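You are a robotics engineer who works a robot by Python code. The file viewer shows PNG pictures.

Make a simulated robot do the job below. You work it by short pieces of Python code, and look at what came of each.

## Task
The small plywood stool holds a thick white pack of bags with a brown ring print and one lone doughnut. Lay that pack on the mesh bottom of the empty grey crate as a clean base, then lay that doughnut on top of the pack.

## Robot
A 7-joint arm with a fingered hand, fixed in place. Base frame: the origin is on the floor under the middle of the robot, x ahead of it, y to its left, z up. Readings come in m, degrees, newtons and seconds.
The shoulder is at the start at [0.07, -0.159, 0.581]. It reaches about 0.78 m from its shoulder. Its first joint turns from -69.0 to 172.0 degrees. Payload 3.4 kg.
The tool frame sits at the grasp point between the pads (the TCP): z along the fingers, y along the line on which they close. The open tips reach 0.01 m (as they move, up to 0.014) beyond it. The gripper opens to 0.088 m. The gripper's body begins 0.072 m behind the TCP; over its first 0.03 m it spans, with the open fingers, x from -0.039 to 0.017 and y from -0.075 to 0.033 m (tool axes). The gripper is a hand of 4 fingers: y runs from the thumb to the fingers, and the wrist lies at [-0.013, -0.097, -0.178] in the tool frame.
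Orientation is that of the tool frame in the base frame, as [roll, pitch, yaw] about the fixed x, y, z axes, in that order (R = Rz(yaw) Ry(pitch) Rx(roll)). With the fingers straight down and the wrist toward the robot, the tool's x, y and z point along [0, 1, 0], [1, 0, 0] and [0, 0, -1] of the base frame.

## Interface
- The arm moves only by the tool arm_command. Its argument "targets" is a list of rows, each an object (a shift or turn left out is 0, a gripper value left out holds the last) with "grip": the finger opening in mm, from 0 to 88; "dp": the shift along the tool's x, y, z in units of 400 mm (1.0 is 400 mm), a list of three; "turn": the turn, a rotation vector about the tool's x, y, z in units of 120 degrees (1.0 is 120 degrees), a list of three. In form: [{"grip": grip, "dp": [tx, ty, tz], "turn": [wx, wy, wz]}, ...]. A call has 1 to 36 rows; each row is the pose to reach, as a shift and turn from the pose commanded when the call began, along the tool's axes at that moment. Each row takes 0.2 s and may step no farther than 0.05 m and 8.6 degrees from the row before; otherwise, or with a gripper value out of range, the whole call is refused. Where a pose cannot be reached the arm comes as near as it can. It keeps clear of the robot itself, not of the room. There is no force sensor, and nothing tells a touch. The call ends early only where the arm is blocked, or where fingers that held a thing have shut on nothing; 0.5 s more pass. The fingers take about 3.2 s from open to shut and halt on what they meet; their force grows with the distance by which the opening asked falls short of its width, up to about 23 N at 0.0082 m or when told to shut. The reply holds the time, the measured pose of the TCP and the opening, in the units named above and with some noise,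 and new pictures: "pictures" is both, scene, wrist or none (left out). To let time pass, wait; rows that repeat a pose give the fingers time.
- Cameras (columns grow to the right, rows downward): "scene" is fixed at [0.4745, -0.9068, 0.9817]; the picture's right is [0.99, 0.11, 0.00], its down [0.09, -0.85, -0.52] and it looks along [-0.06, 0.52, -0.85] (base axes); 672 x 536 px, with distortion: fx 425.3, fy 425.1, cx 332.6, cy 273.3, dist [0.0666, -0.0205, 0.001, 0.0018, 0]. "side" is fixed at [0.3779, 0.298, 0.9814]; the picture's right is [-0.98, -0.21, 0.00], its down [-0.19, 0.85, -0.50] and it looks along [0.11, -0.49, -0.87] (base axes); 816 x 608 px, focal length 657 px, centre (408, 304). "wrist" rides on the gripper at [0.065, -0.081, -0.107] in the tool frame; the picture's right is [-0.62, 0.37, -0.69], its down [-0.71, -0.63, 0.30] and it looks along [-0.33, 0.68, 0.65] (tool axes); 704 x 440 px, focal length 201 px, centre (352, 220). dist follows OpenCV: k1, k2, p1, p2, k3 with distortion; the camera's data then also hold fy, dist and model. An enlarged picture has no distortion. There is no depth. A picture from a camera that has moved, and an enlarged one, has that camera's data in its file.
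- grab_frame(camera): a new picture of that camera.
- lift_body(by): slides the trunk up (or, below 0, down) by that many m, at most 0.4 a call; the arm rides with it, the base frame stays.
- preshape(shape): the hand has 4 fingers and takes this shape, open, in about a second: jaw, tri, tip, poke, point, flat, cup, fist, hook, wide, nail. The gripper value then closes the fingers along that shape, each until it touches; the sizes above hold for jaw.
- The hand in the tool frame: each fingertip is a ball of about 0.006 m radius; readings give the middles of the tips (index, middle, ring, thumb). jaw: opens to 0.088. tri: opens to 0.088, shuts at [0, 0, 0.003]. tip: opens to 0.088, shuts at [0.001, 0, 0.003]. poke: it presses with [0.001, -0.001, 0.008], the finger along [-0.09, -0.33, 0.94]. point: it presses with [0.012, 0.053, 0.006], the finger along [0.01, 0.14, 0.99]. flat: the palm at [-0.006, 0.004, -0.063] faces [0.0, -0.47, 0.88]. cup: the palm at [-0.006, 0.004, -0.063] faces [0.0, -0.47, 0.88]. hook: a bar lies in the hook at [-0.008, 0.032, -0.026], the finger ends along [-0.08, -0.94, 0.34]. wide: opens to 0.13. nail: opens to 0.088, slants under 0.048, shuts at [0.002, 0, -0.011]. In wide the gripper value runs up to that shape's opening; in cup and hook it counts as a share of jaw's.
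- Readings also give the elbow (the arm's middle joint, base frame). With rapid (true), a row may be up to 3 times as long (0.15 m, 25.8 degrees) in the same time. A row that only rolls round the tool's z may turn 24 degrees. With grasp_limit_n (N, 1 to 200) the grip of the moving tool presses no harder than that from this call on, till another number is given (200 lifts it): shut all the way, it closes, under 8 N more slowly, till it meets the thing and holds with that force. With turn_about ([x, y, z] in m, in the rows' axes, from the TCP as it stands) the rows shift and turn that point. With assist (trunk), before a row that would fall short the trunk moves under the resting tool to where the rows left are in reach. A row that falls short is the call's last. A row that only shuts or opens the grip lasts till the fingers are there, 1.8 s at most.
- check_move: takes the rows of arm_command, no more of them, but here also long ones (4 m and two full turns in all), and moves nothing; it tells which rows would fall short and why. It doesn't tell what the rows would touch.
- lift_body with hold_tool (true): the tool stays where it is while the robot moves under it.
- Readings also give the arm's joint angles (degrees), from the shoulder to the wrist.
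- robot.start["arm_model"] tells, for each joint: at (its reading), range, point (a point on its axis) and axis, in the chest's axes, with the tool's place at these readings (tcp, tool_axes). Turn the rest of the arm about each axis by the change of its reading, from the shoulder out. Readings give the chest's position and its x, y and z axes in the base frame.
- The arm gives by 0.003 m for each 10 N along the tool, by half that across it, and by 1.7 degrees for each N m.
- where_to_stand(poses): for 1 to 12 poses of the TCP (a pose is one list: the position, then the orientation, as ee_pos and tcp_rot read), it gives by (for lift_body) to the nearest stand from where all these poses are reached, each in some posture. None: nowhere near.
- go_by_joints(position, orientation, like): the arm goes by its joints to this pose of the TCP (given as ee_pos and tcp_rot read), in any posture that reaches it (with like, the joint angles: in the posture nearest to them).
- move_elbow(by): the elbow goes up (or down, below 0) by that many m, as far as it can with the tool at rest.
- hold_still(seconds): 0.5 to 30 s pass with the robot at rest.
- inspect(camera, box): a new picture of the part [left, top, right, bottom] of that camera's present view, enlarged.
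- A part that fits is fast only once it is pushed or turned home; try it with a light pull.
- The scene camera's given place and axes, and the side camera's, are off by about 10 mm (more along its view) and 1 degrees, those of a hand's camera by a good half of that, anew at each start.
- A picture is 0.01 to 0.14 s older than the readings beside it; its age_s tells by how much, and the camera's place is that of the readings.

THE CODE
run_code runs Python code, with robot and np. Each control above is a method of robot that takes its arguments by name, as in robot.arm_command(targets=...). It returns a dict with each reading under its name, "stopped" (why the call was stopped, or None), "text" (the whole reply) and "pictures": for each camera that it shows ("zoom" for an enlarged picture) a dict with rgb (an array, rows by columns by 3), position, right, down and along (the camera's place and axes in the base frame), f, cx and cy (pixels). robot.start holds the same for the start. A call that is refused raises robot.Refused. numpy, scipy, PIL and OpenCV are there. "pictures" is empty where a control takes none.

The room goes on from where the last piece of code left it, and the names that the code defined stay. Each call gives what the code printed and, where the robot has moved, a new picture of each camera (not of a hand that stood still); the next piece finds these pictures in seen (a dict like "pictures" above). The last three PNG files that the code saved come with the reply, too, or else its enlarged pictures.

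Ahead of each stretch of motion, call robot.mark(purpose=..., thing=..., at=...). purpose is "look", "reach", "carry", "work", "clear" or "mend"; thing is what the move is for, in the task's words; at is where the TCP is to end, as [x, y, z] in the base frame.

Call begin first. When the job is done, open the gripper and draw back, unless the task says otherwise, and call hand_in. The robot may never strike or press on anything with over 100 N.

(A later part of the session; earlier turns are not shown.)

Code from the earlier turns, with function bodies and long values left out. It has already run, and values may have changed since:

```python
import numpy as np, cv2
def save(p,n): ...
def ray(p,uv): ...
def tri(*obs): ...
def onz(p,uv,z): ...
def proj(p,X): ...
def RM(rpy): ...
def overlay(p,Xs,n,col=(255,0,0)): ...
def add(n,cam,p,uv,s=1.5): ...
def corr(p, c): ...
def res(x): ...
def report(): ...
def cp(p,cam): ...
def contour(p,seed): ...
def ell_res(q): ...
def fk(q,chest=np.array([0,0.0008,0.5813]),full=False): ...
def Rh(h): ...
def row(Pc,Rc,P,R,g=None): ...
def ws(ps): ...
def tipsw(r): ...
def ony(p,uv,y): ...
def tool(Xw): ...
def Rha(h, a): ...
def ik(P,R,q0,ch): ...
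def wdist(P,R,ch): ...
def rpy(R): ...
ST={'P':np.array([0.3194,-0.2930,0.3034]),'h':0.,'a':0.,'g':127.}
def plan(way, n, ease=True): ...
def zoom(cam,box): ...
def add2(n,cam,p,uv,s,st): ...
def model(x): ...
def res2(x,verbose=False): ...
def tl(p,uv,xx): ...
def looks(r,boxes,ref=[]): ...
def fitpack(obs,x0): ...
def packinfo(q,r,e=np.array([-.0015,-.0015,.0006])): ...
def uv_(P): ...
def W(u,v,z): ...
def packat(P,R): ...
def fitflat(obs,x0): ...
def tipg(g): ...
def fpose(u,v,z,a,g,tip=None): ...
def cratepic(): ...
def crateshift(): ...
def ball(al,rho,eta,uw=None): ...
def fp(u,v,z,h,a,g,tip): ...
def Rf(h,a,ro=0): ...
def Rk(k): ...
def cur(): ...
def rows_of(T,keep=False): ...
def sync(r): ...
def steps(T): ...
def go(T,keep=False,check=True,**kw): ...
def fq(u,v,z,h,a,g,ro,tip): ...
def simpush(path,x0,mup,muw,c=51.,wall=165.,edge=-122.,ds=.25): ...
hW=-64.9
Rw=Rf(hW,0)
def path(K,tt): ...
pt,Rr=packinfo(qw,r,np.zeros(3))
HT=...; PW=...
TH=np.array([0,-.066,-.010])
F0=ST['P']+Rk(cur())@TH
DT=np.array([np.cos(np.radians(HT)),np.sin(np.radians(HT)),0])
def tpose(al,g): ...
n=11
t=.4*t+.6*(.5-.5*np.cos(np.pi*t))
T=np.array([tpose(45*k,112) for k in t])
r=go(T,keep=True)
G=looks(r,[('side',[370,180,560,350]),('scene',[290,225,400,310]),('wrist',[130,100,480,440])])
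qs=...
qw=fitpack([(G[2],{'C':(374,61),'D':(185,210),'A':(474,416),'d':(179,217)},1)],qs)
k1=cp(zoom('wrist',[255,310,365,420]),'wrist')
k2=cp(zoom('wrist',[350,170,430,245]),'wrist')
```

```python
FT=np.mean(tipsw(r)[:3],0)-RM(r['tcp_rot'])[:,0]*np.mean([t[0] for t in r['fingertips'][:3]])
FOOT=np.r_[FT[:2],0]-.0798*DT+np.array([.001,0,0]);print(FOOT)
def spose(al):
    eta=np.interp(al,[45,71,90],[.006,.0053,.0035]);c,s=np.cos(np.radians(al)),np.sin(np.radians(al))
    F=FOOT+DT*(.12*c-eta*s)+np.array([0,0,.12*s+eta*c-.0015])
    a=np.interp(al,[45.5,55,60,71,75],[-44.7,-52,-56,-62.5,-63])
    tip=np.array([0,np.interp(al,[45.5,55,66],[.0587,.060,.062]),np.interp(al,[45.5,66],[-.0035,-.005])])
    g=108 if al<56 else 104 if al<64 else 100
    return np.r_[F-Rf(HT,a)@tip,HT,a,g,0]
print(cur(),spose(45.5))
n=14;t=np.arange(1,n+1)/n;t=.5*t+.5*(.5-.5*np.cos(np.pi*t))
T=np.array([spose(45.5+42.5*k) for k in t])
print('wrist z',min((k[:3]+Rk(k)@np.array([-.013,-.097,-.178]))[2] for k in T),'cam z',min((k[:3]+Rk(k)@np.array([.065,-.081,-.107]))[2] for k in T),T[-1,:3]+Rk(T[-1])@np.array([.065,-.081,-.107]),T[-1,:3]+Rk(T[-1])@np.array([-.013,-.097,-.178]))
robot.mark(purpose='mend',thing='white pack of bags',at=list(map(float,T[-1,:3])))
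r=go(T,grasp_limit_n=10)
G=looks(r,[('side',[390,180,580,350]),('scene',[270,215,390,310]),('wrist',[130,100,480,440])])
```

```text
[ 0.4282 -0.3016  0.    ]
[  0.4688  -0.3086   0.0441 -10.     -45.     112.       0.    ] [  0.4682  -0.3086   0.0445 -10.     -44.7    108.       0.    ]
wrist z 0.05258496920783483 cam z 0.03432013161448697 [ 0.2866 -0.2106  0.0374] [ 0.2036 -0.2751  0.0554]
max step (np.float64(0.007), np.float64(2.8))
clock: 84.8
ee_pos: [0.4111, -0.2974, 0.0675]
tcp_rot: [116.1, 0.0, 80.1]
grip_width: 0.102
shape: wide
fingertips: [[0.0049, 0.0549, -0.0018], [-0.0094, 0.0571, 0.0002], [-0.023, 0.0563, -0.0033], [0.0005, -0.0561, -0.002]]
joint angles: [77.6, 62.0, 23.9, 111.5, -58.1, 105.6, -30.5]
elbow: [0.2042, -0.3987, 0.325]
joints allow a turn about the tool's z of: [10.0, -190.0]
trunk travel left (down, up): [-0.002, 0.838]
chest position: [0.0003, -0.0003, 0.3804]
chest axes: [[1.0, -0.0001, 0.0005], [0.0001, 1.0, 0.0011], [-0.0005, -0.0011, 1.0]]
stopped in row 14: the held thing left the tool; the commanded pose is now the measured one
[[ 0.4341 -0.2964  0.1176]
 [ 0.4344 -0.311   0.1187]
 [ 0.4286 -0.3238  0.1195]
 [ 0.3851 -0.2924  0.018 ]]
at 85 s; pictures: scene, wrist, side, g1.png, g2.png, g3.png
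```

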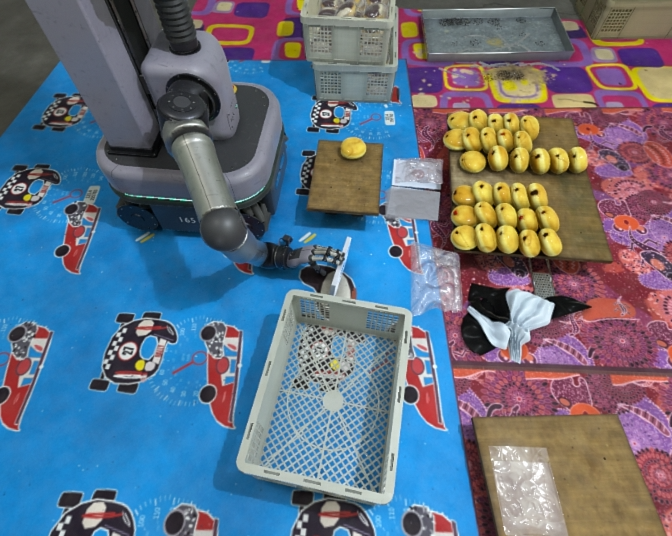

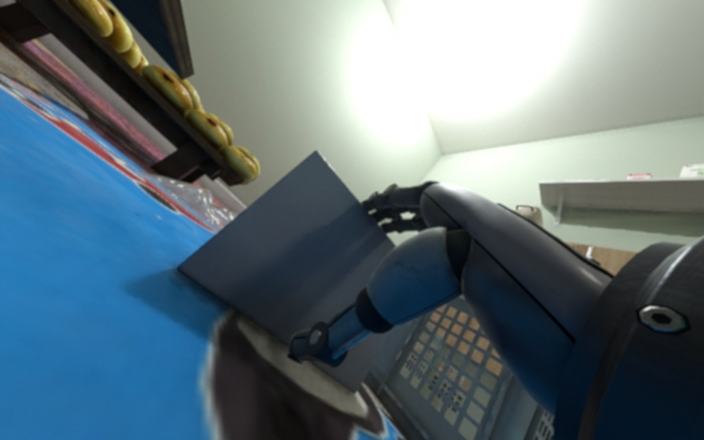

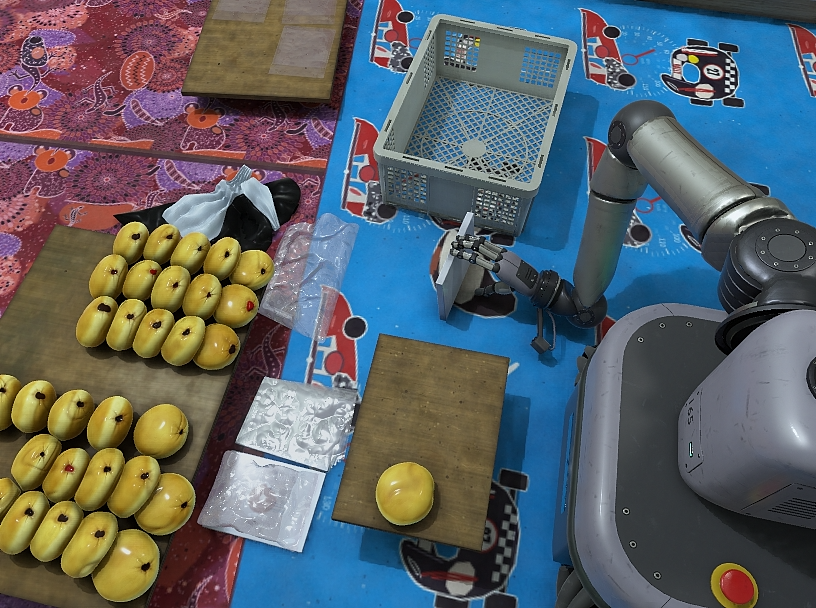

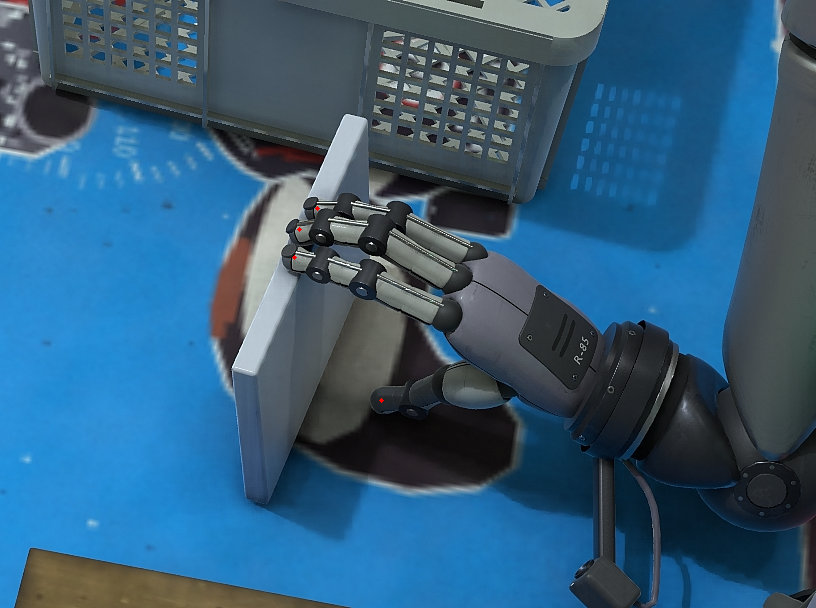

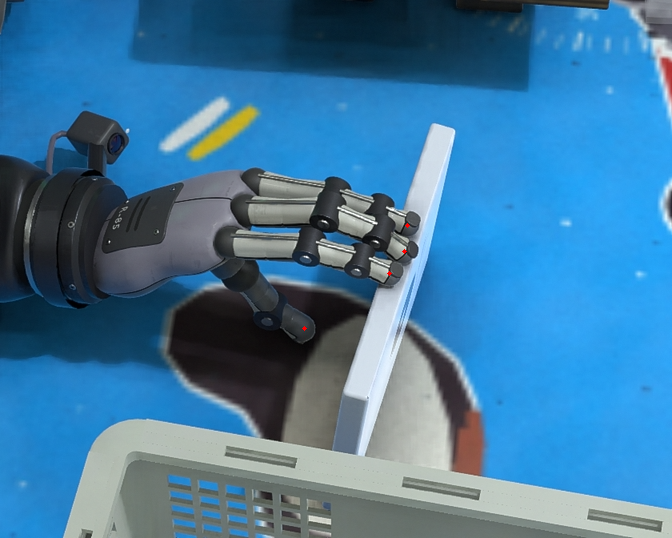

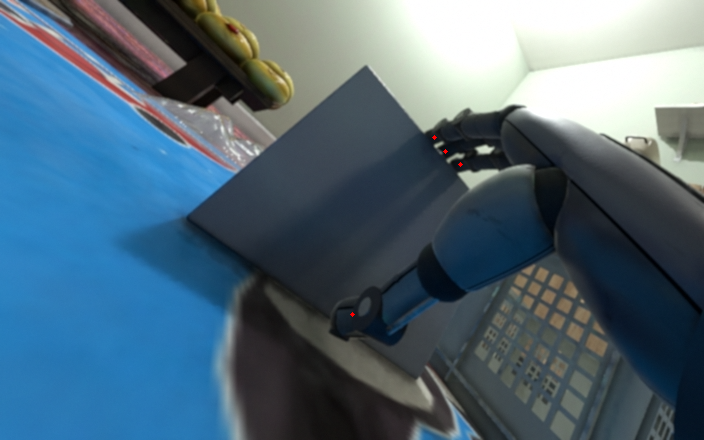

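```python
qs=fitpack([(G[0],{'C':(255,374),'c':(232,370),'B':(368,118),'b':(345,114),'D':(267,505),'d':(246,499)},1),(G[1],{'C':(432,123),'c':(456,128),'B':(343,393),'b':(366,398)},1)],[.43,-.31,.057,-85,0,80]);packinfo(qs,r,np.zeros(3))
print(cur())
```

```text
pack [  0.4271  -0.3095   0.0562 -84.3711   0.4549  80.0584] res 2.9
tips in pack [[ 0.0136 -0.0617  0.0014]
 [-0.0007 -0.0629 -0.0012]
 [-0.0143 -0.0633  0.0023]
 [ 0.01    0.0423  0.0404]]
bottom corners {'a': array([ 0.4145, -0.3839, -0.0008]), 'b': array([ 0.4257, -0.385 ,  0.1131]), 'c': array([ 0.4516, -0.2372,  0.1119]), 'd': array([ 0.4404, -0.2362, -0.0019])}
in tool [-0.0092 -0.0023  0.0211] [[ 1.     -0.0078  0.0015]
 [-0.0068 -0.9368 -0.3497]
 [ 0.0041  0.3497 -0.9368]]
[  0.4111  -0.2974   0.0675  -9.9    -63.9    100.      -0.    ]
at 85 s; pictures: none, as the robot has not moved
```

```python
c0=cur()
T=np.array([c0+np.r_[-DT*d+np.array([0,0,dz]),0,0,0,0] for d,dz in((.001,-.0015),(.004,-.0018),(.008,-.002),(.0112,-.002))])
robot.mark(purpose='mend',thing='white pack of bags',at=list(map(float,T[-1,:3])))
r=go(T,keep=True)
G=looks(r,[('side',[410,200,530,330]),('scene',[300,228,380,300]),('wrist',[130,100,480,440])])
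```

```text
max step (np.float64(0.004), np.float64(0.0))
clock: 86.1
ee_pos: [0.4004, -0.2957, 0.0657]
tcp_rot: [116.1, -0.1, 80.3]
grip_width: 0.1006
shape: wide
fingertips: [[0.0047, 0.0558, -0.0015], [-0.0092, 0.0558, 0.0001], [-0.023, 0.0563, -0.0033], [0.0005, -0.0561, -0.002]]
joint angles: [74.7, 64.3, 26.5, 112.5, -61.2, 105.6, -32.1]
elbow: [0.1928, -0.4036, 0.321]
joints allow a turn about the tool's z of: [10.0, -200.0]
trunk travel left (down, up): [-0.002, 0.838]
chest position: [0.0003, -0.0002, 0.3799]
chest axes: [[1.0, 0.0, 0.0007], [0.0, 1.0, 0.001], [-0.0007, -0.001, 1.0]]
[[ 0.424  -0.2951  0.1165]
 [ 0.4231 -0.309   0.1157]
 [ 0.418  -0.3221  0.1177]
 [ 0.3744 -0.2907  0.0162]]
at 86 s; pictures: scene, wrist, side, g1.png, g2.png, g3.png
```

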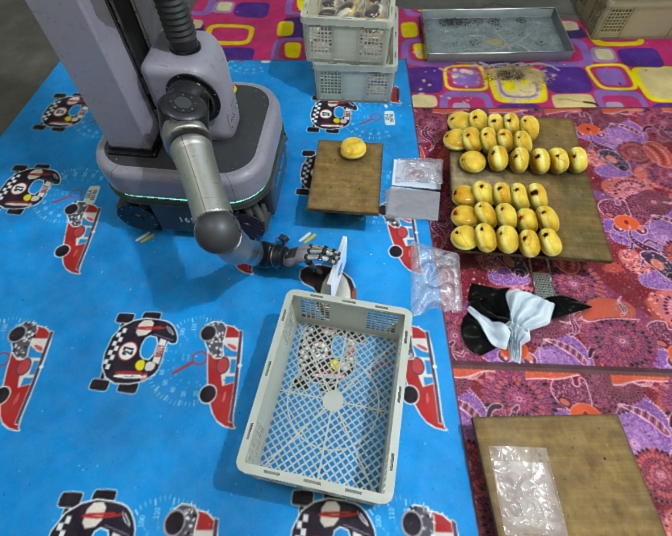

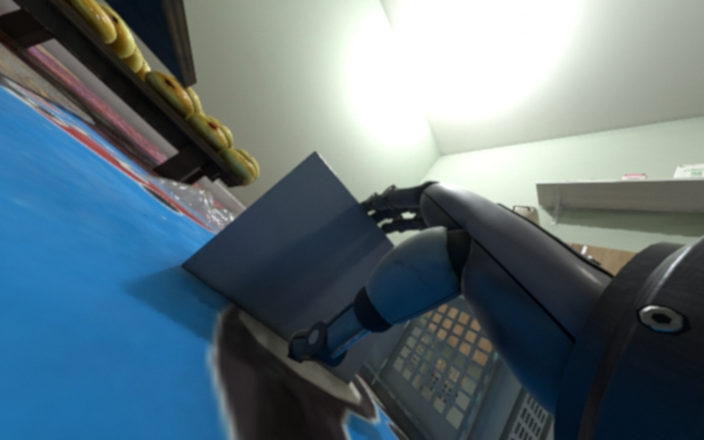

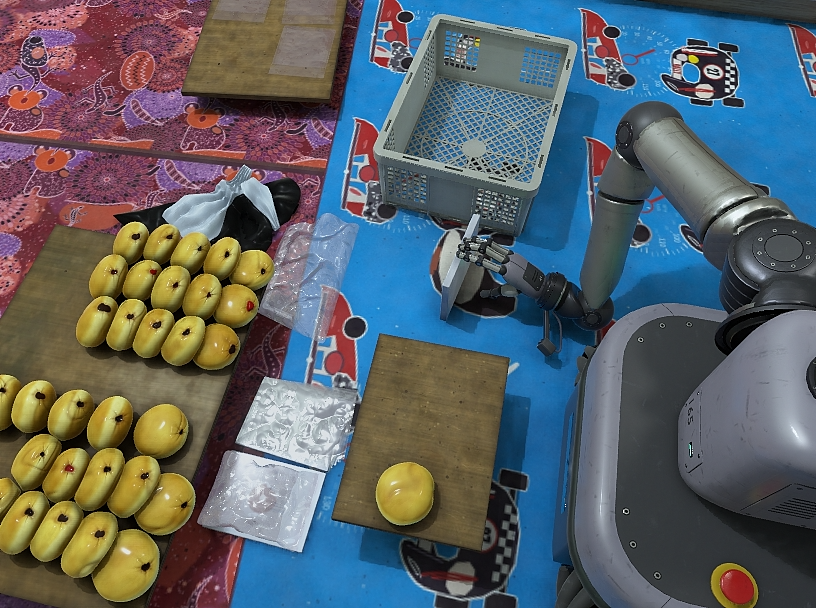

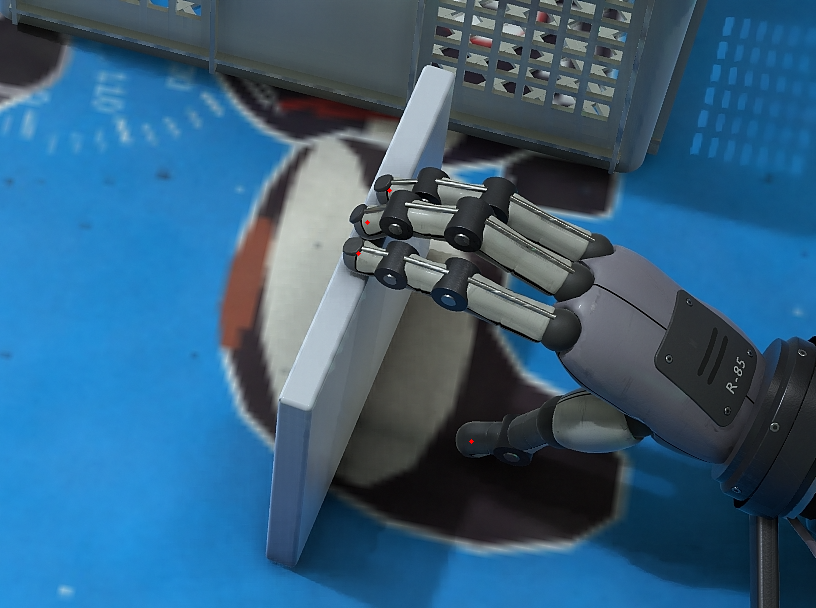

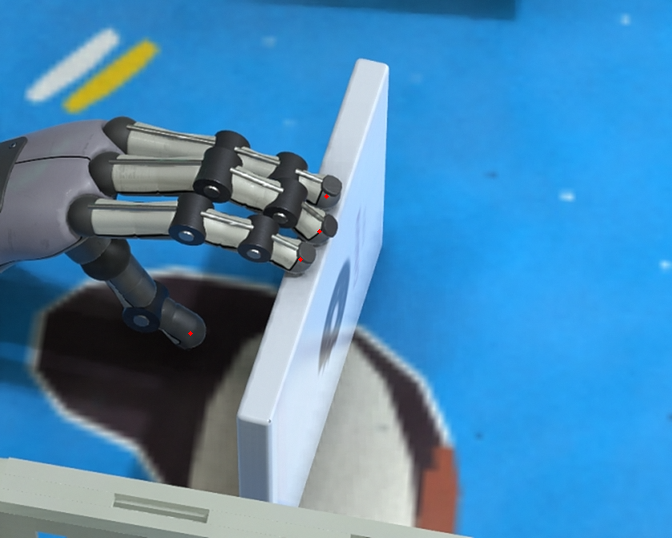

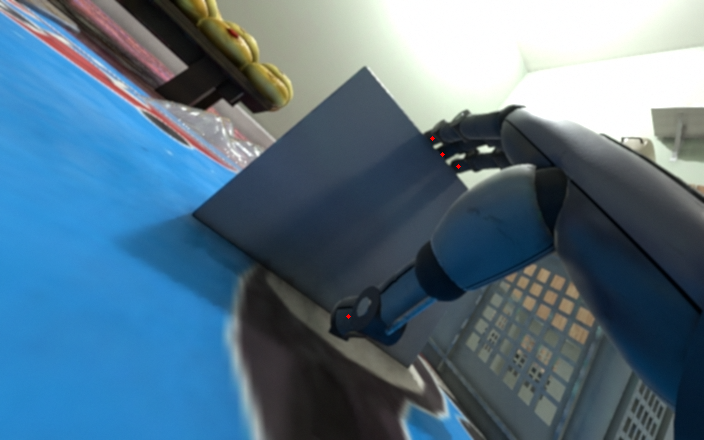

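```python
qs=fitpack([(G[0],{'C':(311,407),'c':(279,401),'B':(457,70),'b':(426,64),'D':(294,568),'d':(265,562)},1),(G[1],{'C':(357,57),'c':(389,64),'B':(237,415),'b':(272,422),'d':(383,244)},1)],qs);packinfo(qs,r,np.zeros(3));
```

```text
pack [  0.4216  -0.3081   0.056  -89.8691   0.0159  80.2105] res 4.7
tips in pack [[ 0.0132 -0.0605 -0.    ]
 [-0.0007 -0.0597 -0.0015]
 [-0.0145 -0.0616  0.0013]
 [ 0.0092  0.0399  0.0494]]
bottom corners {'a': array([ 0.4147, -0.383 , -0.0012]), 'b': array([ 0.4149, -0.383 ,  0.1132]), 'c': array([ 0.4404, -0.2352,  0.1132]), 'd': array([ 0.4402, -0.2352, -0.0012])}
in tool [-0.0087  0.0015  0.0249] [[ 1.     -0.002   0.0016]
 [-0.0011 -0.899  -0.4379]
 [ 0.0023  0.4379 -0.899 ]]
at 86 s; pictures: none, as the robot has not moved
```

```python
c0=cur();LT=np.array([-DT[1],DT[0],0]);PC=np.r_[qs[:2],0]
print((c0[:3]-PC)@DT,(c0[:3]-PC)@LT)
def sp(s,l,z,a,g): return np.r_[PC+s*DT+l*LT+np.array([0,0,z]),-9.8,a,g,0]
T=path([c0+np.r_[0,0,.003,0,0,0,0],c0+np.r_[0,0,.010,0,0,0,0],sp(-.016,.007,.089,-50,94),sp(-.005,.004,.083,-25,72),sp(0,.003,.070,-5,52),sp(0,.003,.0645,0,44)],[3,6,10,14,18,20])
robot.mark(purpose='mend',thing='white pack of bags',at=list(map(float,T[-1,:3])))
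r=go(T,grasp_limit_n=200)
G=looks(r,[('side',[410,190,540,330]),('scene',[295,218,385,300]),('wrist',[130,40,520,440])])
```

```text
-0.023427055258528593 0.008708316323836706
max step (np.float64(0.0049), np.float64(6.9))
clock: 90.6
ee_pos: [0.4213, -0.3049, 0.0617]
tcp_rot: [-179.6, 0.0, 80.1]
grip_width: 0.0442
shape: wide
fingertips: [[0.0048, 0.0281, 0.004], [-0.0085, 0.0282, 0.003], [-0.0231, 0.0293, -0.0003], [-0.0002, -0.0284, 0.003]]
joint angles: [105.5, 89.5, 45.7, 123.0, 36.1, 45.8, -111.5]
elbow: [0.0959, -0.4393, 0.3669]
joints allow a turn about the tool's z of: [320.0, -20.0]
trunk travel left (down, up): [-0.002, 0.838]
chest position: [0.0005, -0.0004, 0.3799]
chest axes: [[1.0, 0.0, 0.0], [0.0, 1.0, 0.0017], [0.0, -0.0017, 1.0]]
[[ 0.4498 -0.305   0.0575]
 [ 0.4476 -0.3181  0.0585]
 [ 0.4462 -0.3327  0.0618]
 [ 0.3933 -0.3002  0.0589]]
at 91 s; pictures: scene, wrist, side, g1.png, g2.png, g3.png
```

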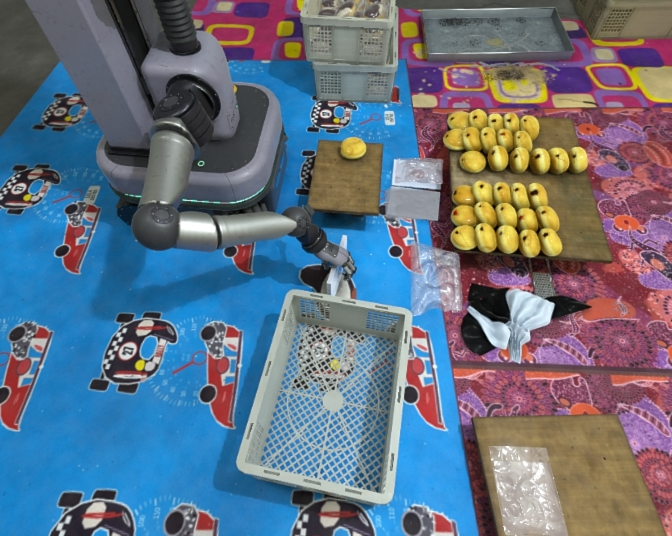

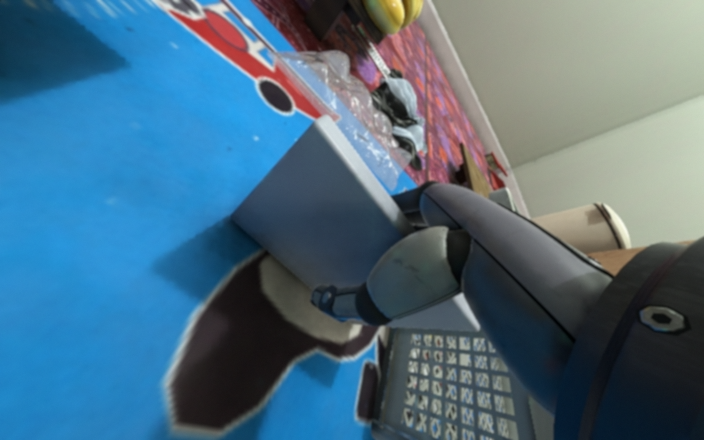

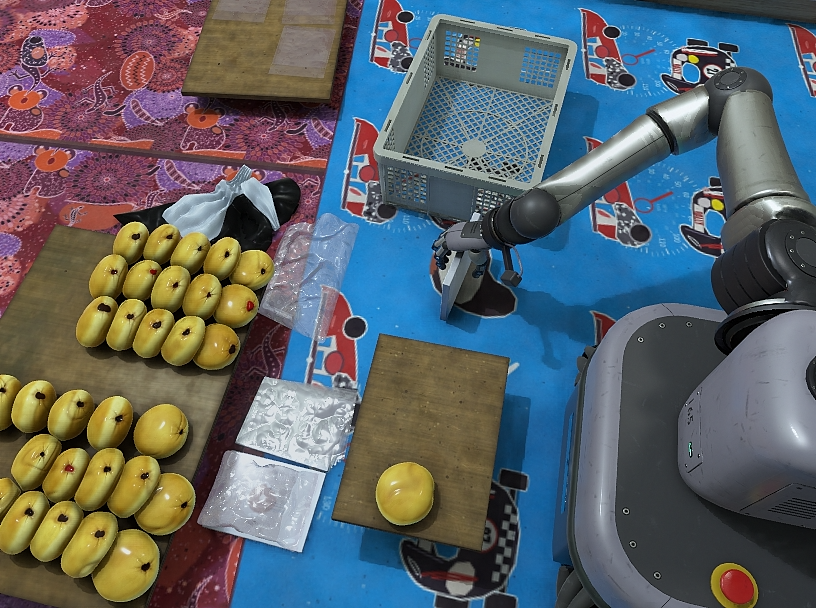

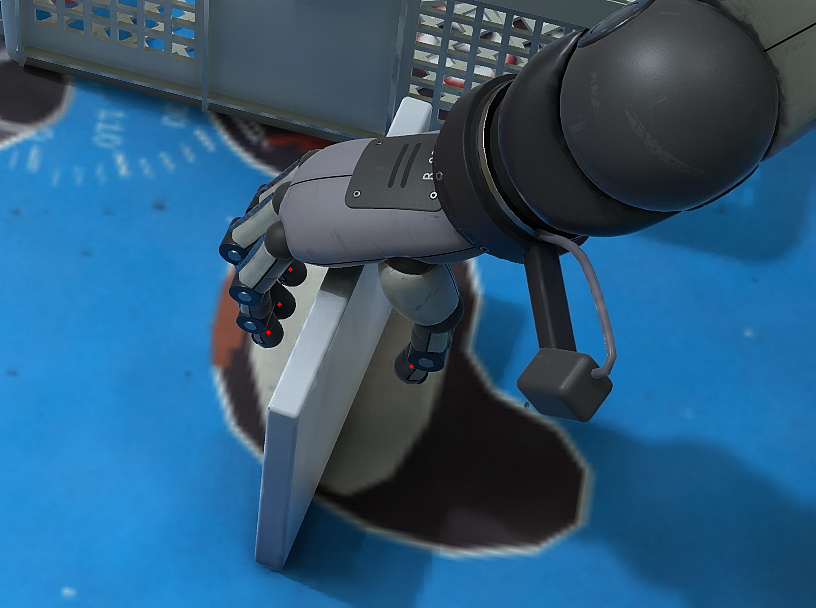

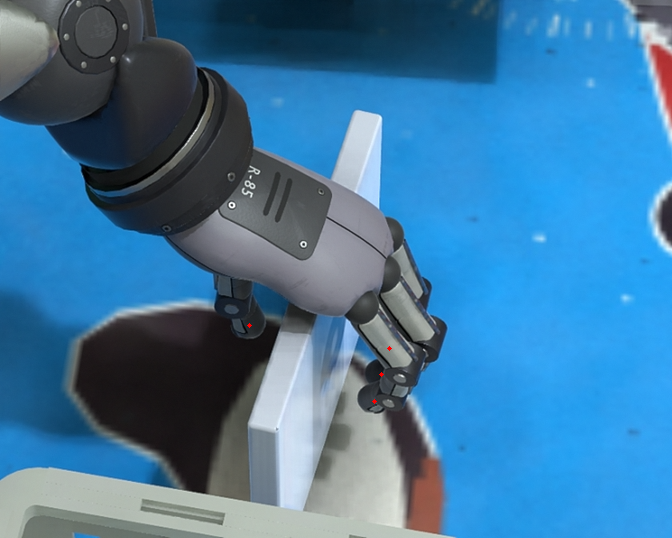

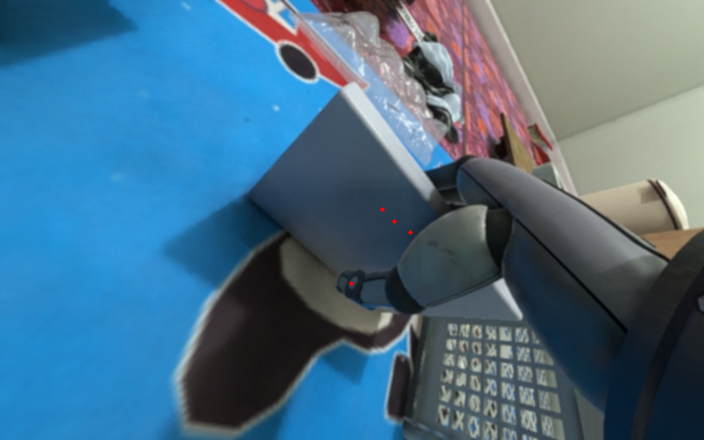

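```python
T=np.array([sp(0,.003,.066,0,3),sp(0,.003,.067,0,3),sp(0,.003,.067,0,3)])
robot.mark(purpose='mend',thing='white pack of bags',at=list(map(float,T[-1,:3])))
r=go(T)
G=looks(r,[('side',[410,190,540,330]),('scene',[295,218,385,300]),('wrist',[190,90,500,350])])
```

```text
max step (np.float64(0.0015), np.float64(0.0))
clock: 91.8
ee_pos: [0.4217, -0.3058, 0.0632]
tcp_rot: [-179.6, 0.0, 80.1]
grip_width: 0.0164
shape: wide
fingertips: [[0.0052, 0.0131, 0.0044], [-0.0083, 0.0139, 0.0036], [-0.0223, 0.0137, -0.0006], [-0.0002, -0.0161, 0.0031]]
joint angles: [105.8, 89.8, 45.9, 123.2, 36.5, 46.0, -112.0]
elbow: [0.0968, -0.4379, 0.3644]
joints allow a turn about the tool's z of: [320.0, -20.0]
trunk travel left (down, up): [-0.002, 0.838]
chest position: [0.0005, -0.0004, 0.3799]
chest axes: [[1.0, 0.0, 0.0], [0.0, 1.0, 0.0017], [0.0, -0.0017, 1.0]]
[[ 0.4355 -0.3029  0.0587]
 [ 0.4339 -0.3164  0.0595]
 [ 0.4314 -0.3301  0.0637]
 [ 0.4058 -0.3032  0.0602]]
at 92 s; pictures: scene, wrist, side, g1.png, g2.png, g3.png
```

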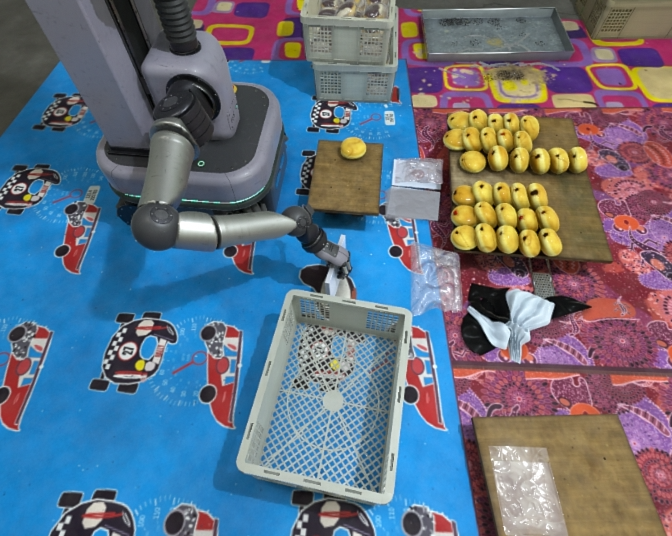

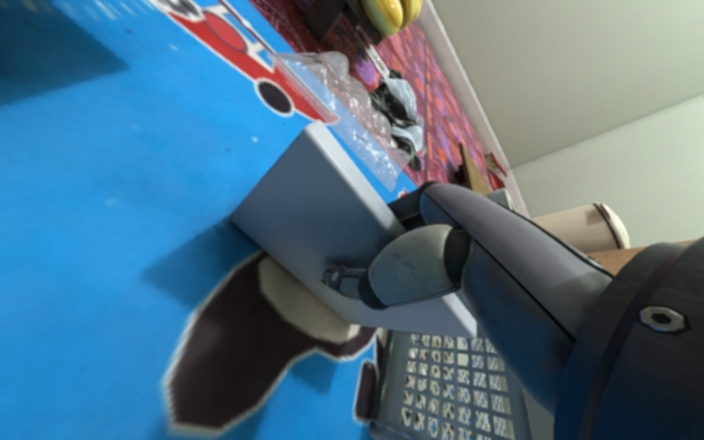

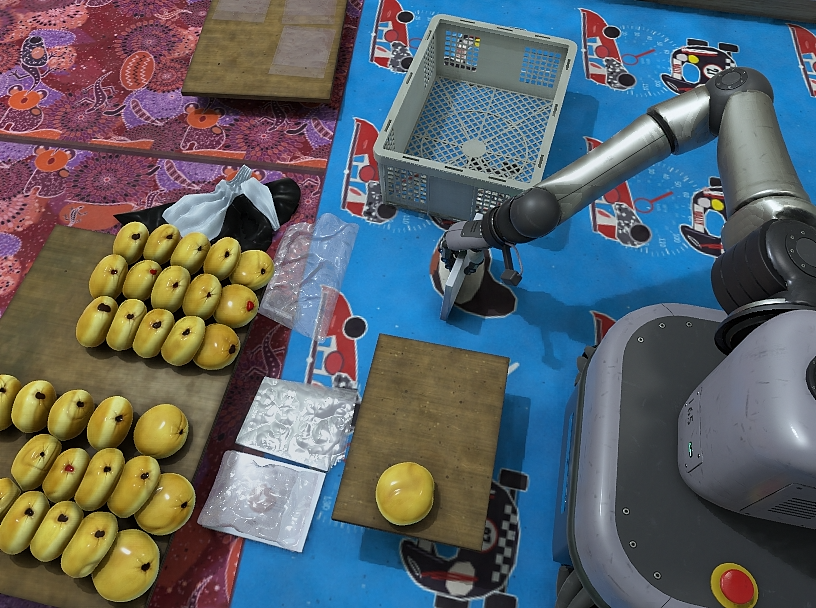

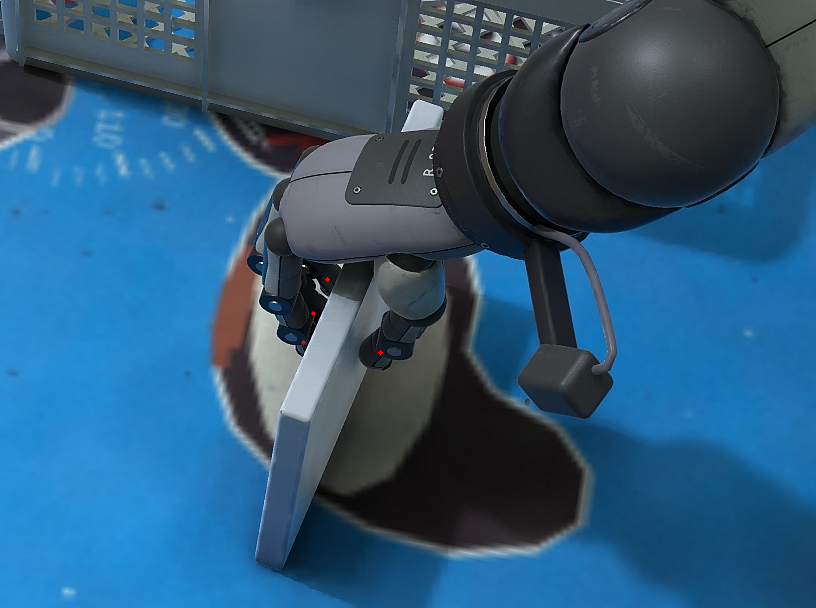

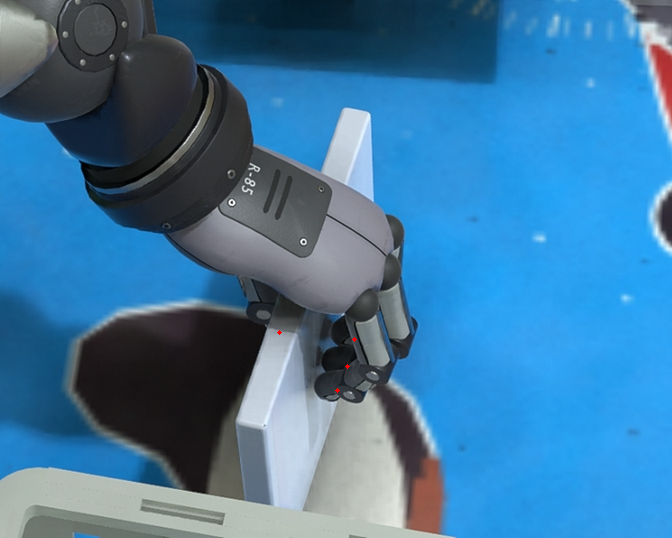

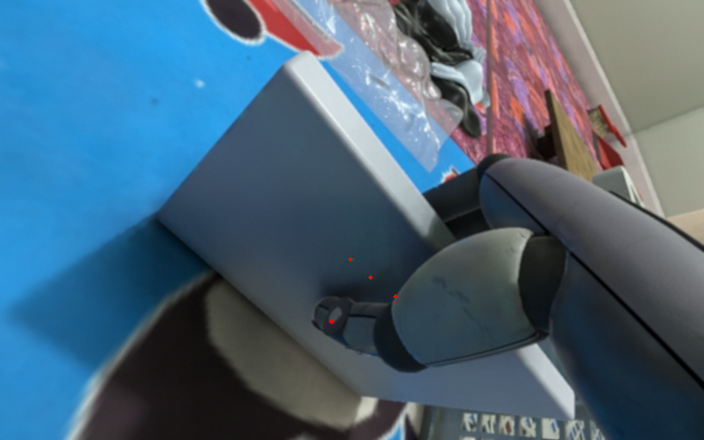

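```python
print(robot.check_move(targets=rows_of(np.array([cur()]),True))['text'])
w0=robot.grab_frame(camera='wrist');print(w0['text'])
T=np.array([sp(0,.003,z,0,3) for z in(.0673,.068,.072,.078,.084,.088)])
robot.mark(purpose='mend',thing='white pack of bags',at=list(map(float,T[-1,:3])))
Gp=cp(zoom('wrist',[190,90,500,350]),'wrist')
r=go(T,keep=True)
G=looks(r,[('side',[410,180,540,330]),('scene',[295,208,385,300]),('wrist',[190,90,500,350])])
```

```text
every row is in reach
fingertips at the last pose, as now bent (base frame): [[0.432, -0.302, 0.059], [0.43, -0.316, 0.059], [0.428, -0.33, 0.063], [0.409, -0.303, 0.06]]
taken
max step (np.float64(0.006), np.float64(0.0))
clock: 94.0
ee_pos: [0.4216, -0.3052, 0.085]
tcp_rot: [-179.6, -0.1, 80.1]
grip_width: 0.0066
shape: wide
fingertips: [[0.004, 0.0085, 0.0038], [-0.0102, 0.0078, 0.0022], [-0.0226, 0.0068, -0.0008], [0.0, -0.0121, 0.002]]
joint angles: [108.2, 92.2, 48.3, 125.3, 41.2, 49.3, -116.9]
elbow: [0.0882, -0.4363, 0.3675]
joints allow a turn about the tool's z of: [320.0, -30.0]
trunk travel left (down, up): [-0.002, 0.838]
chest position: [0.0006, -0.0005, 0.3799]
chest axes: [[1.0, 0.0, -0.0002], [0.0, 1.0, 0.0019], [0.0002, -0.0019, 1.0]]
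[[ 0.4306 -0.3027  0.0811]
 [ 0.4275 -0.3166  0.0827]
 [ 0.4244 -0.3286  0.0857]
 [ 0.4097 -0.3031  0.0831]]
at 94 s; pictures: scene, wrist, side, g1.png, g2.png, g3.png
```

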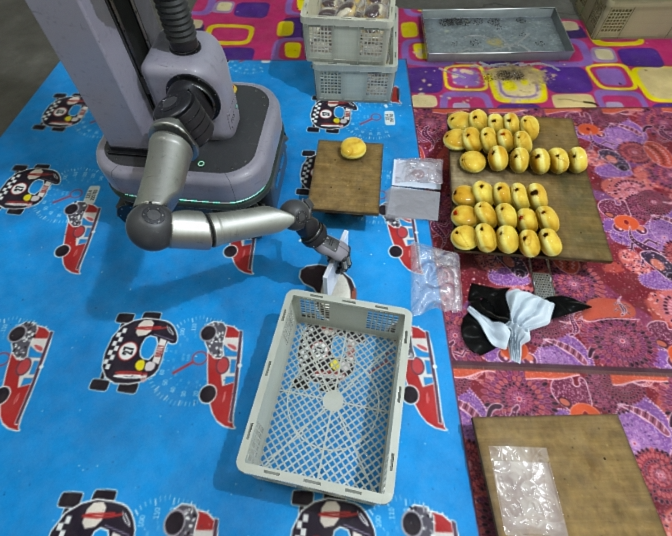

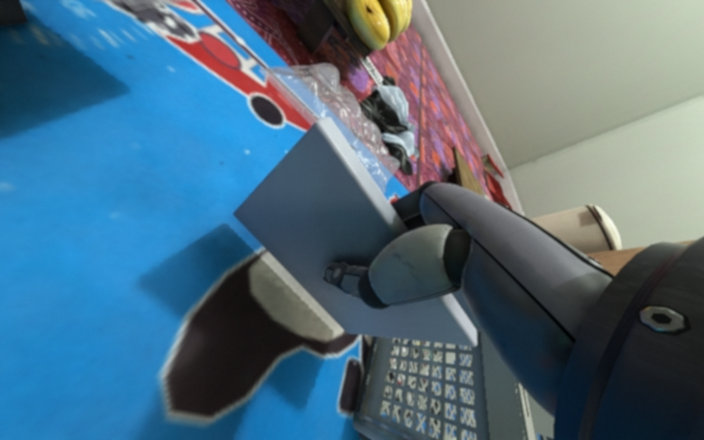

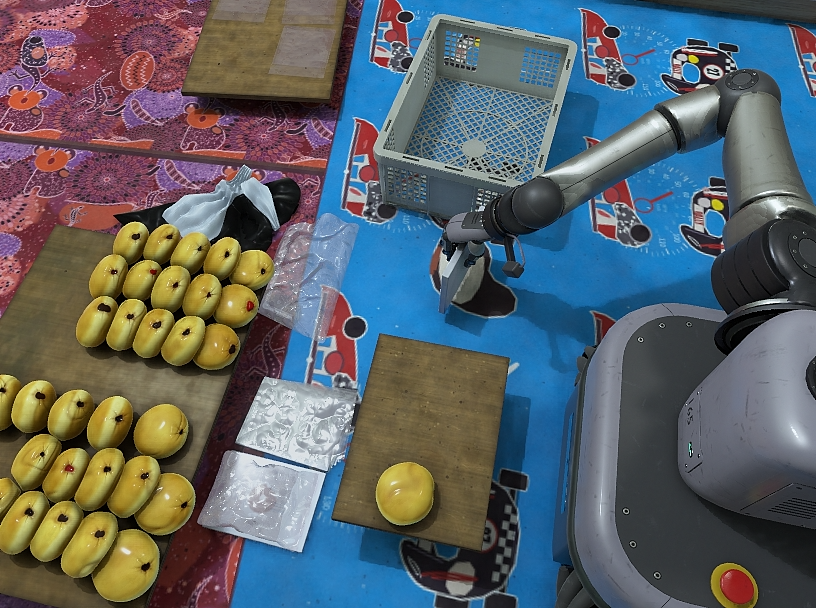

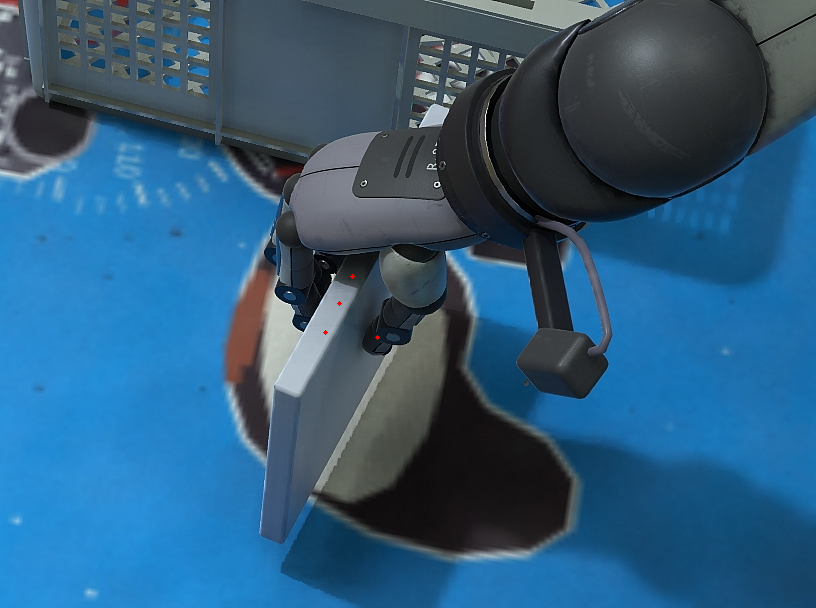

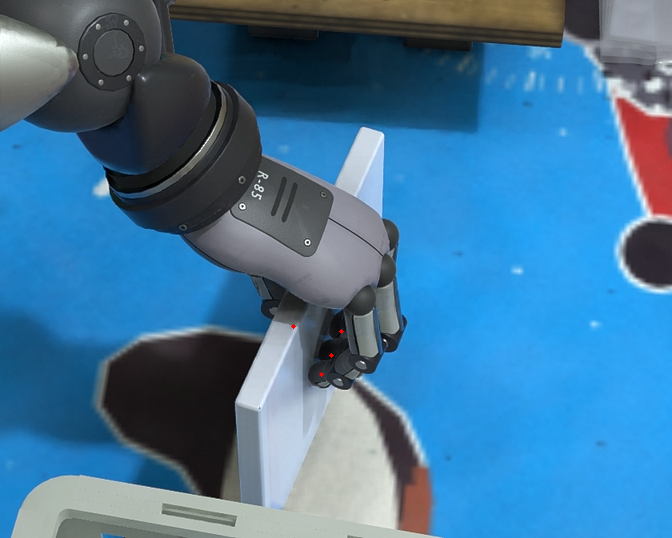

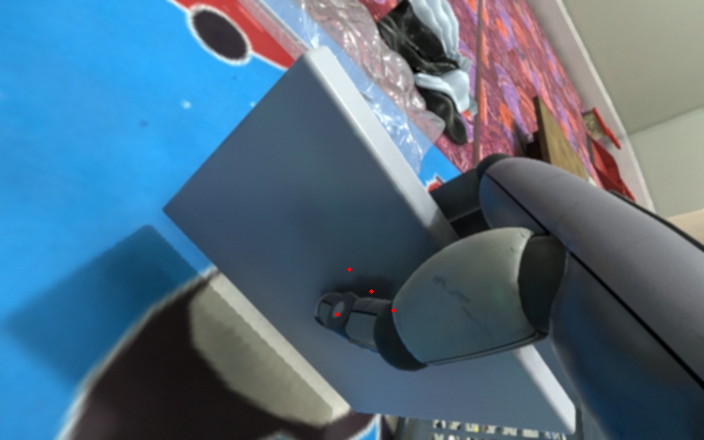

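```python
qs=fitpack([(G[0],{'C':(298,395),'c':(274,388),'D':(283,544),'d':(260,536)},1),(G[1],{'C':(362,126),'c':(385,133),'B':(235,402),'b':(260,409)},1)],[.42,-.308,.078,-90,0,77]);pt,Rr=packinfo(qs,r,np.zeros(3))
Gp=G[2]
T=path([np.r_[.423,-.305,.105,-6,4,3,0],np.r_[.432,-.312,.185,25,35,3,0],np.r_[.438,-.338,.228,51,56,3,0],np.r_[.439,-.348,.233,55,59,3,0]],[3,10,16,18])
for k in T[6::2]:
    c=np.array(list(packat(k[:3],Rk(k)).values()));print('u',c[:,0].min().round(3),'z',c[:,2].min().round(3))
robot.mark(purpose='carry',thing='white pack of bags',at=list(map(float,W(-.003,-.03,.052))))
r=go(T,keep=True)
G=looks(r,[('side',[370,100,540,260]),('scene',[285,195,395,290]),('wrist',[190,90,500,350])])
```

```text
pack [  0.4186  -0.3076   0.0815 -89.9749   0.1745  75.2618] res 3.5
tips in pack [[ 0.0078  0.0003 -0.0104]
 [-0.0064 -0.0012 -0.0109]
 [-0.0189 -0.0042 -0.011 ]
 [ 0.0021 -0.0016  0.0098]]
bottom corners {'a': array([ 0.4052, -0.3818,  0.0245]), 'b': array([ 0.4054, -0.3815,  0.1389]), 'c': array([ 0.4435, -0.2364,  0.1384]), 'd': array([ 0.4434, -0.2368,  0.024 ])}
in tool [-0.0029 -0.0025  0.0035] [[ 0.9964 -0.0047  0.0843]
 [ 0.0844  0.0063 -0.9964]
 [ 0.0042  1.      0.0067]]
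u 0.215 z 0.09
u 0.209 z 0.117
u 0.203 z 0.14
u 0.195 z 0.161
u 0.186 z 0.179
u 0.178 z 0.19
max step (np.float64(0.0132), np.float64(7.5))
would fall short: row 9, 10, 11, 12, 13, 14, 15, 16, 17, 18 (row 9: joint 7 at its end (1 is at the shoulder); short by 0.004 m and 2.0 degrees; another posture of the arm reaches the last pose; with assist the robot looks for a place from which the rows are in reach)
fingertips at the last pose, as now bent (base frame): [[0.438, -0.345, 0.22], [0.448, -0.352, 0.22], [0.461, -0.359, 0.223], [0.436, -0.355, 0.237]]
Traceback (most recent call last):
  File "code56", line 8, in <module>
    r=go(T,keep=True)
  File "code39", line 15, in go
    if 'would fall short: row' in c: print(c);raise RuntimeError('short')
                                              ^^^^^^^^^^^^^^^^^^^^^^^^^^^
RuntimeError: short
at 94 s; pictures: scene, wrist, side
```

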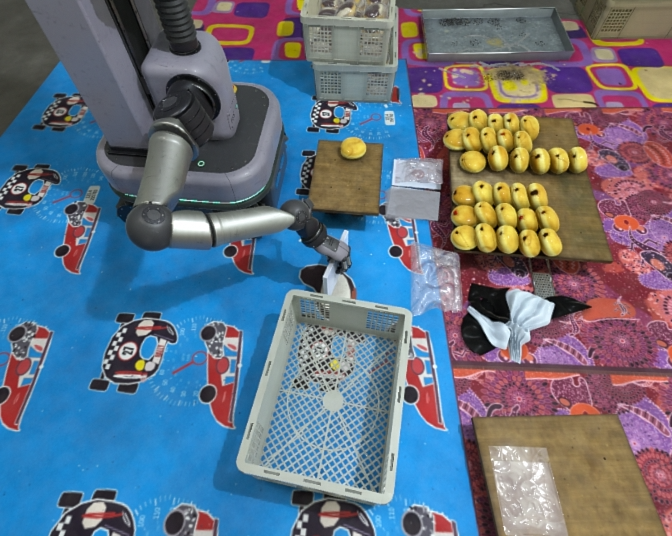

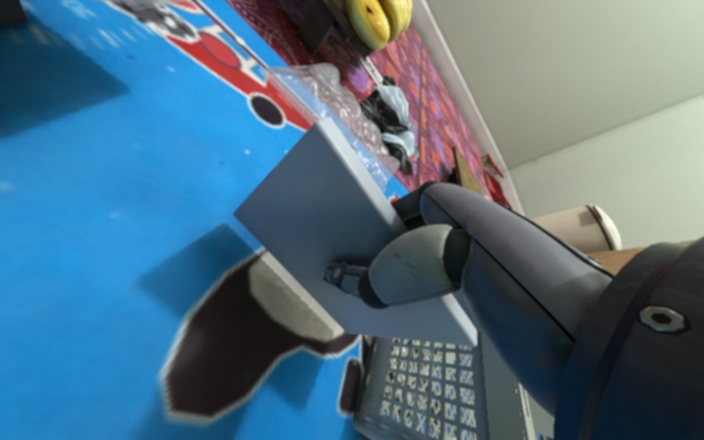

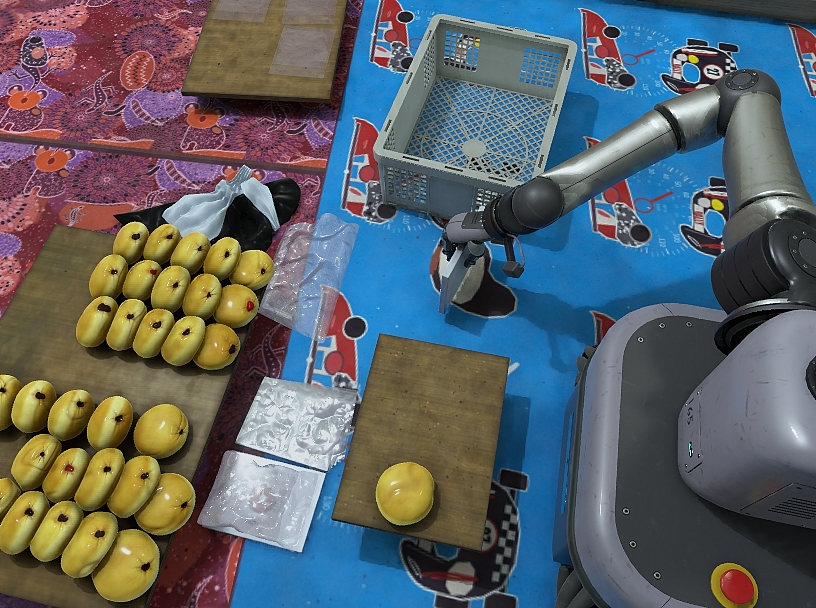

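```python
r=robot.move_elbow(by=0.11);print(r['text'])
print(robot.check_move(targets=rows_of(T,True))['text'])
G=looks(r,[('side',[410,180,540,330]),('scene',[295,208,385,300]),('wrist',[190,90,500,350])])
```

```text
clock: 97.1
ee_pos: [0.4217, -0.3053, 0.0848]
tcp_rot: [-179.6, 0.0, 80.1]
grip_width: 0.0073
shape: wide
fingertips: [[0.004, 0.0085, 0.0038], [-0.0091, 0.0077, 0.0027], [-0.0229, 0.0057, 0.0004], [0.0007, -0.011, 0.002]]
joint angles: [91.5, 91.7, 64.4, 125.1, 40.9, 48.7, -116.0]
elbow: [0.0878, -0.4403, 0.3678]
out of reach, approached as far as the arm can: row 1
trunk travel left (down, up): [-0.003, 0.837]
chest position: [0.0006, -0.0002, 0.3795]
chest axes: [[1.0, 0.0, -0.0002], [0.0, 1.0, 0.0018], [0.0002, -0.0018, 1.0]]
would fall short: row 9, 10, 11, 12, 13, 14, 15, 16, 17, 18 (row 9: joint 7 at its end (1 is at the shoulder); short by 0.003 m and 2.0 degrees; another posture of the arm reaches the last pose; with assist the robot looks for a place from which the rows are in reach)
fingertips at the last pose, as now bent (base frame): [[0.438, -0.345, 0.22], [0.448, -0.352, 0.22], [0.461, -0.359, 0.223], [0.436, -0.355, 0.237]]
[[ 0.4307 -0.3028  0.0809]
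 [ 0.4277 -0.3156  0.082 ]
 [ 0.4234 -0.3288  0.0844]
 [ 0.411  -0.3027  0.0829]]
at 97 s; pictures: scene, wrist, side, g1.png, g2.png, g3.png
```

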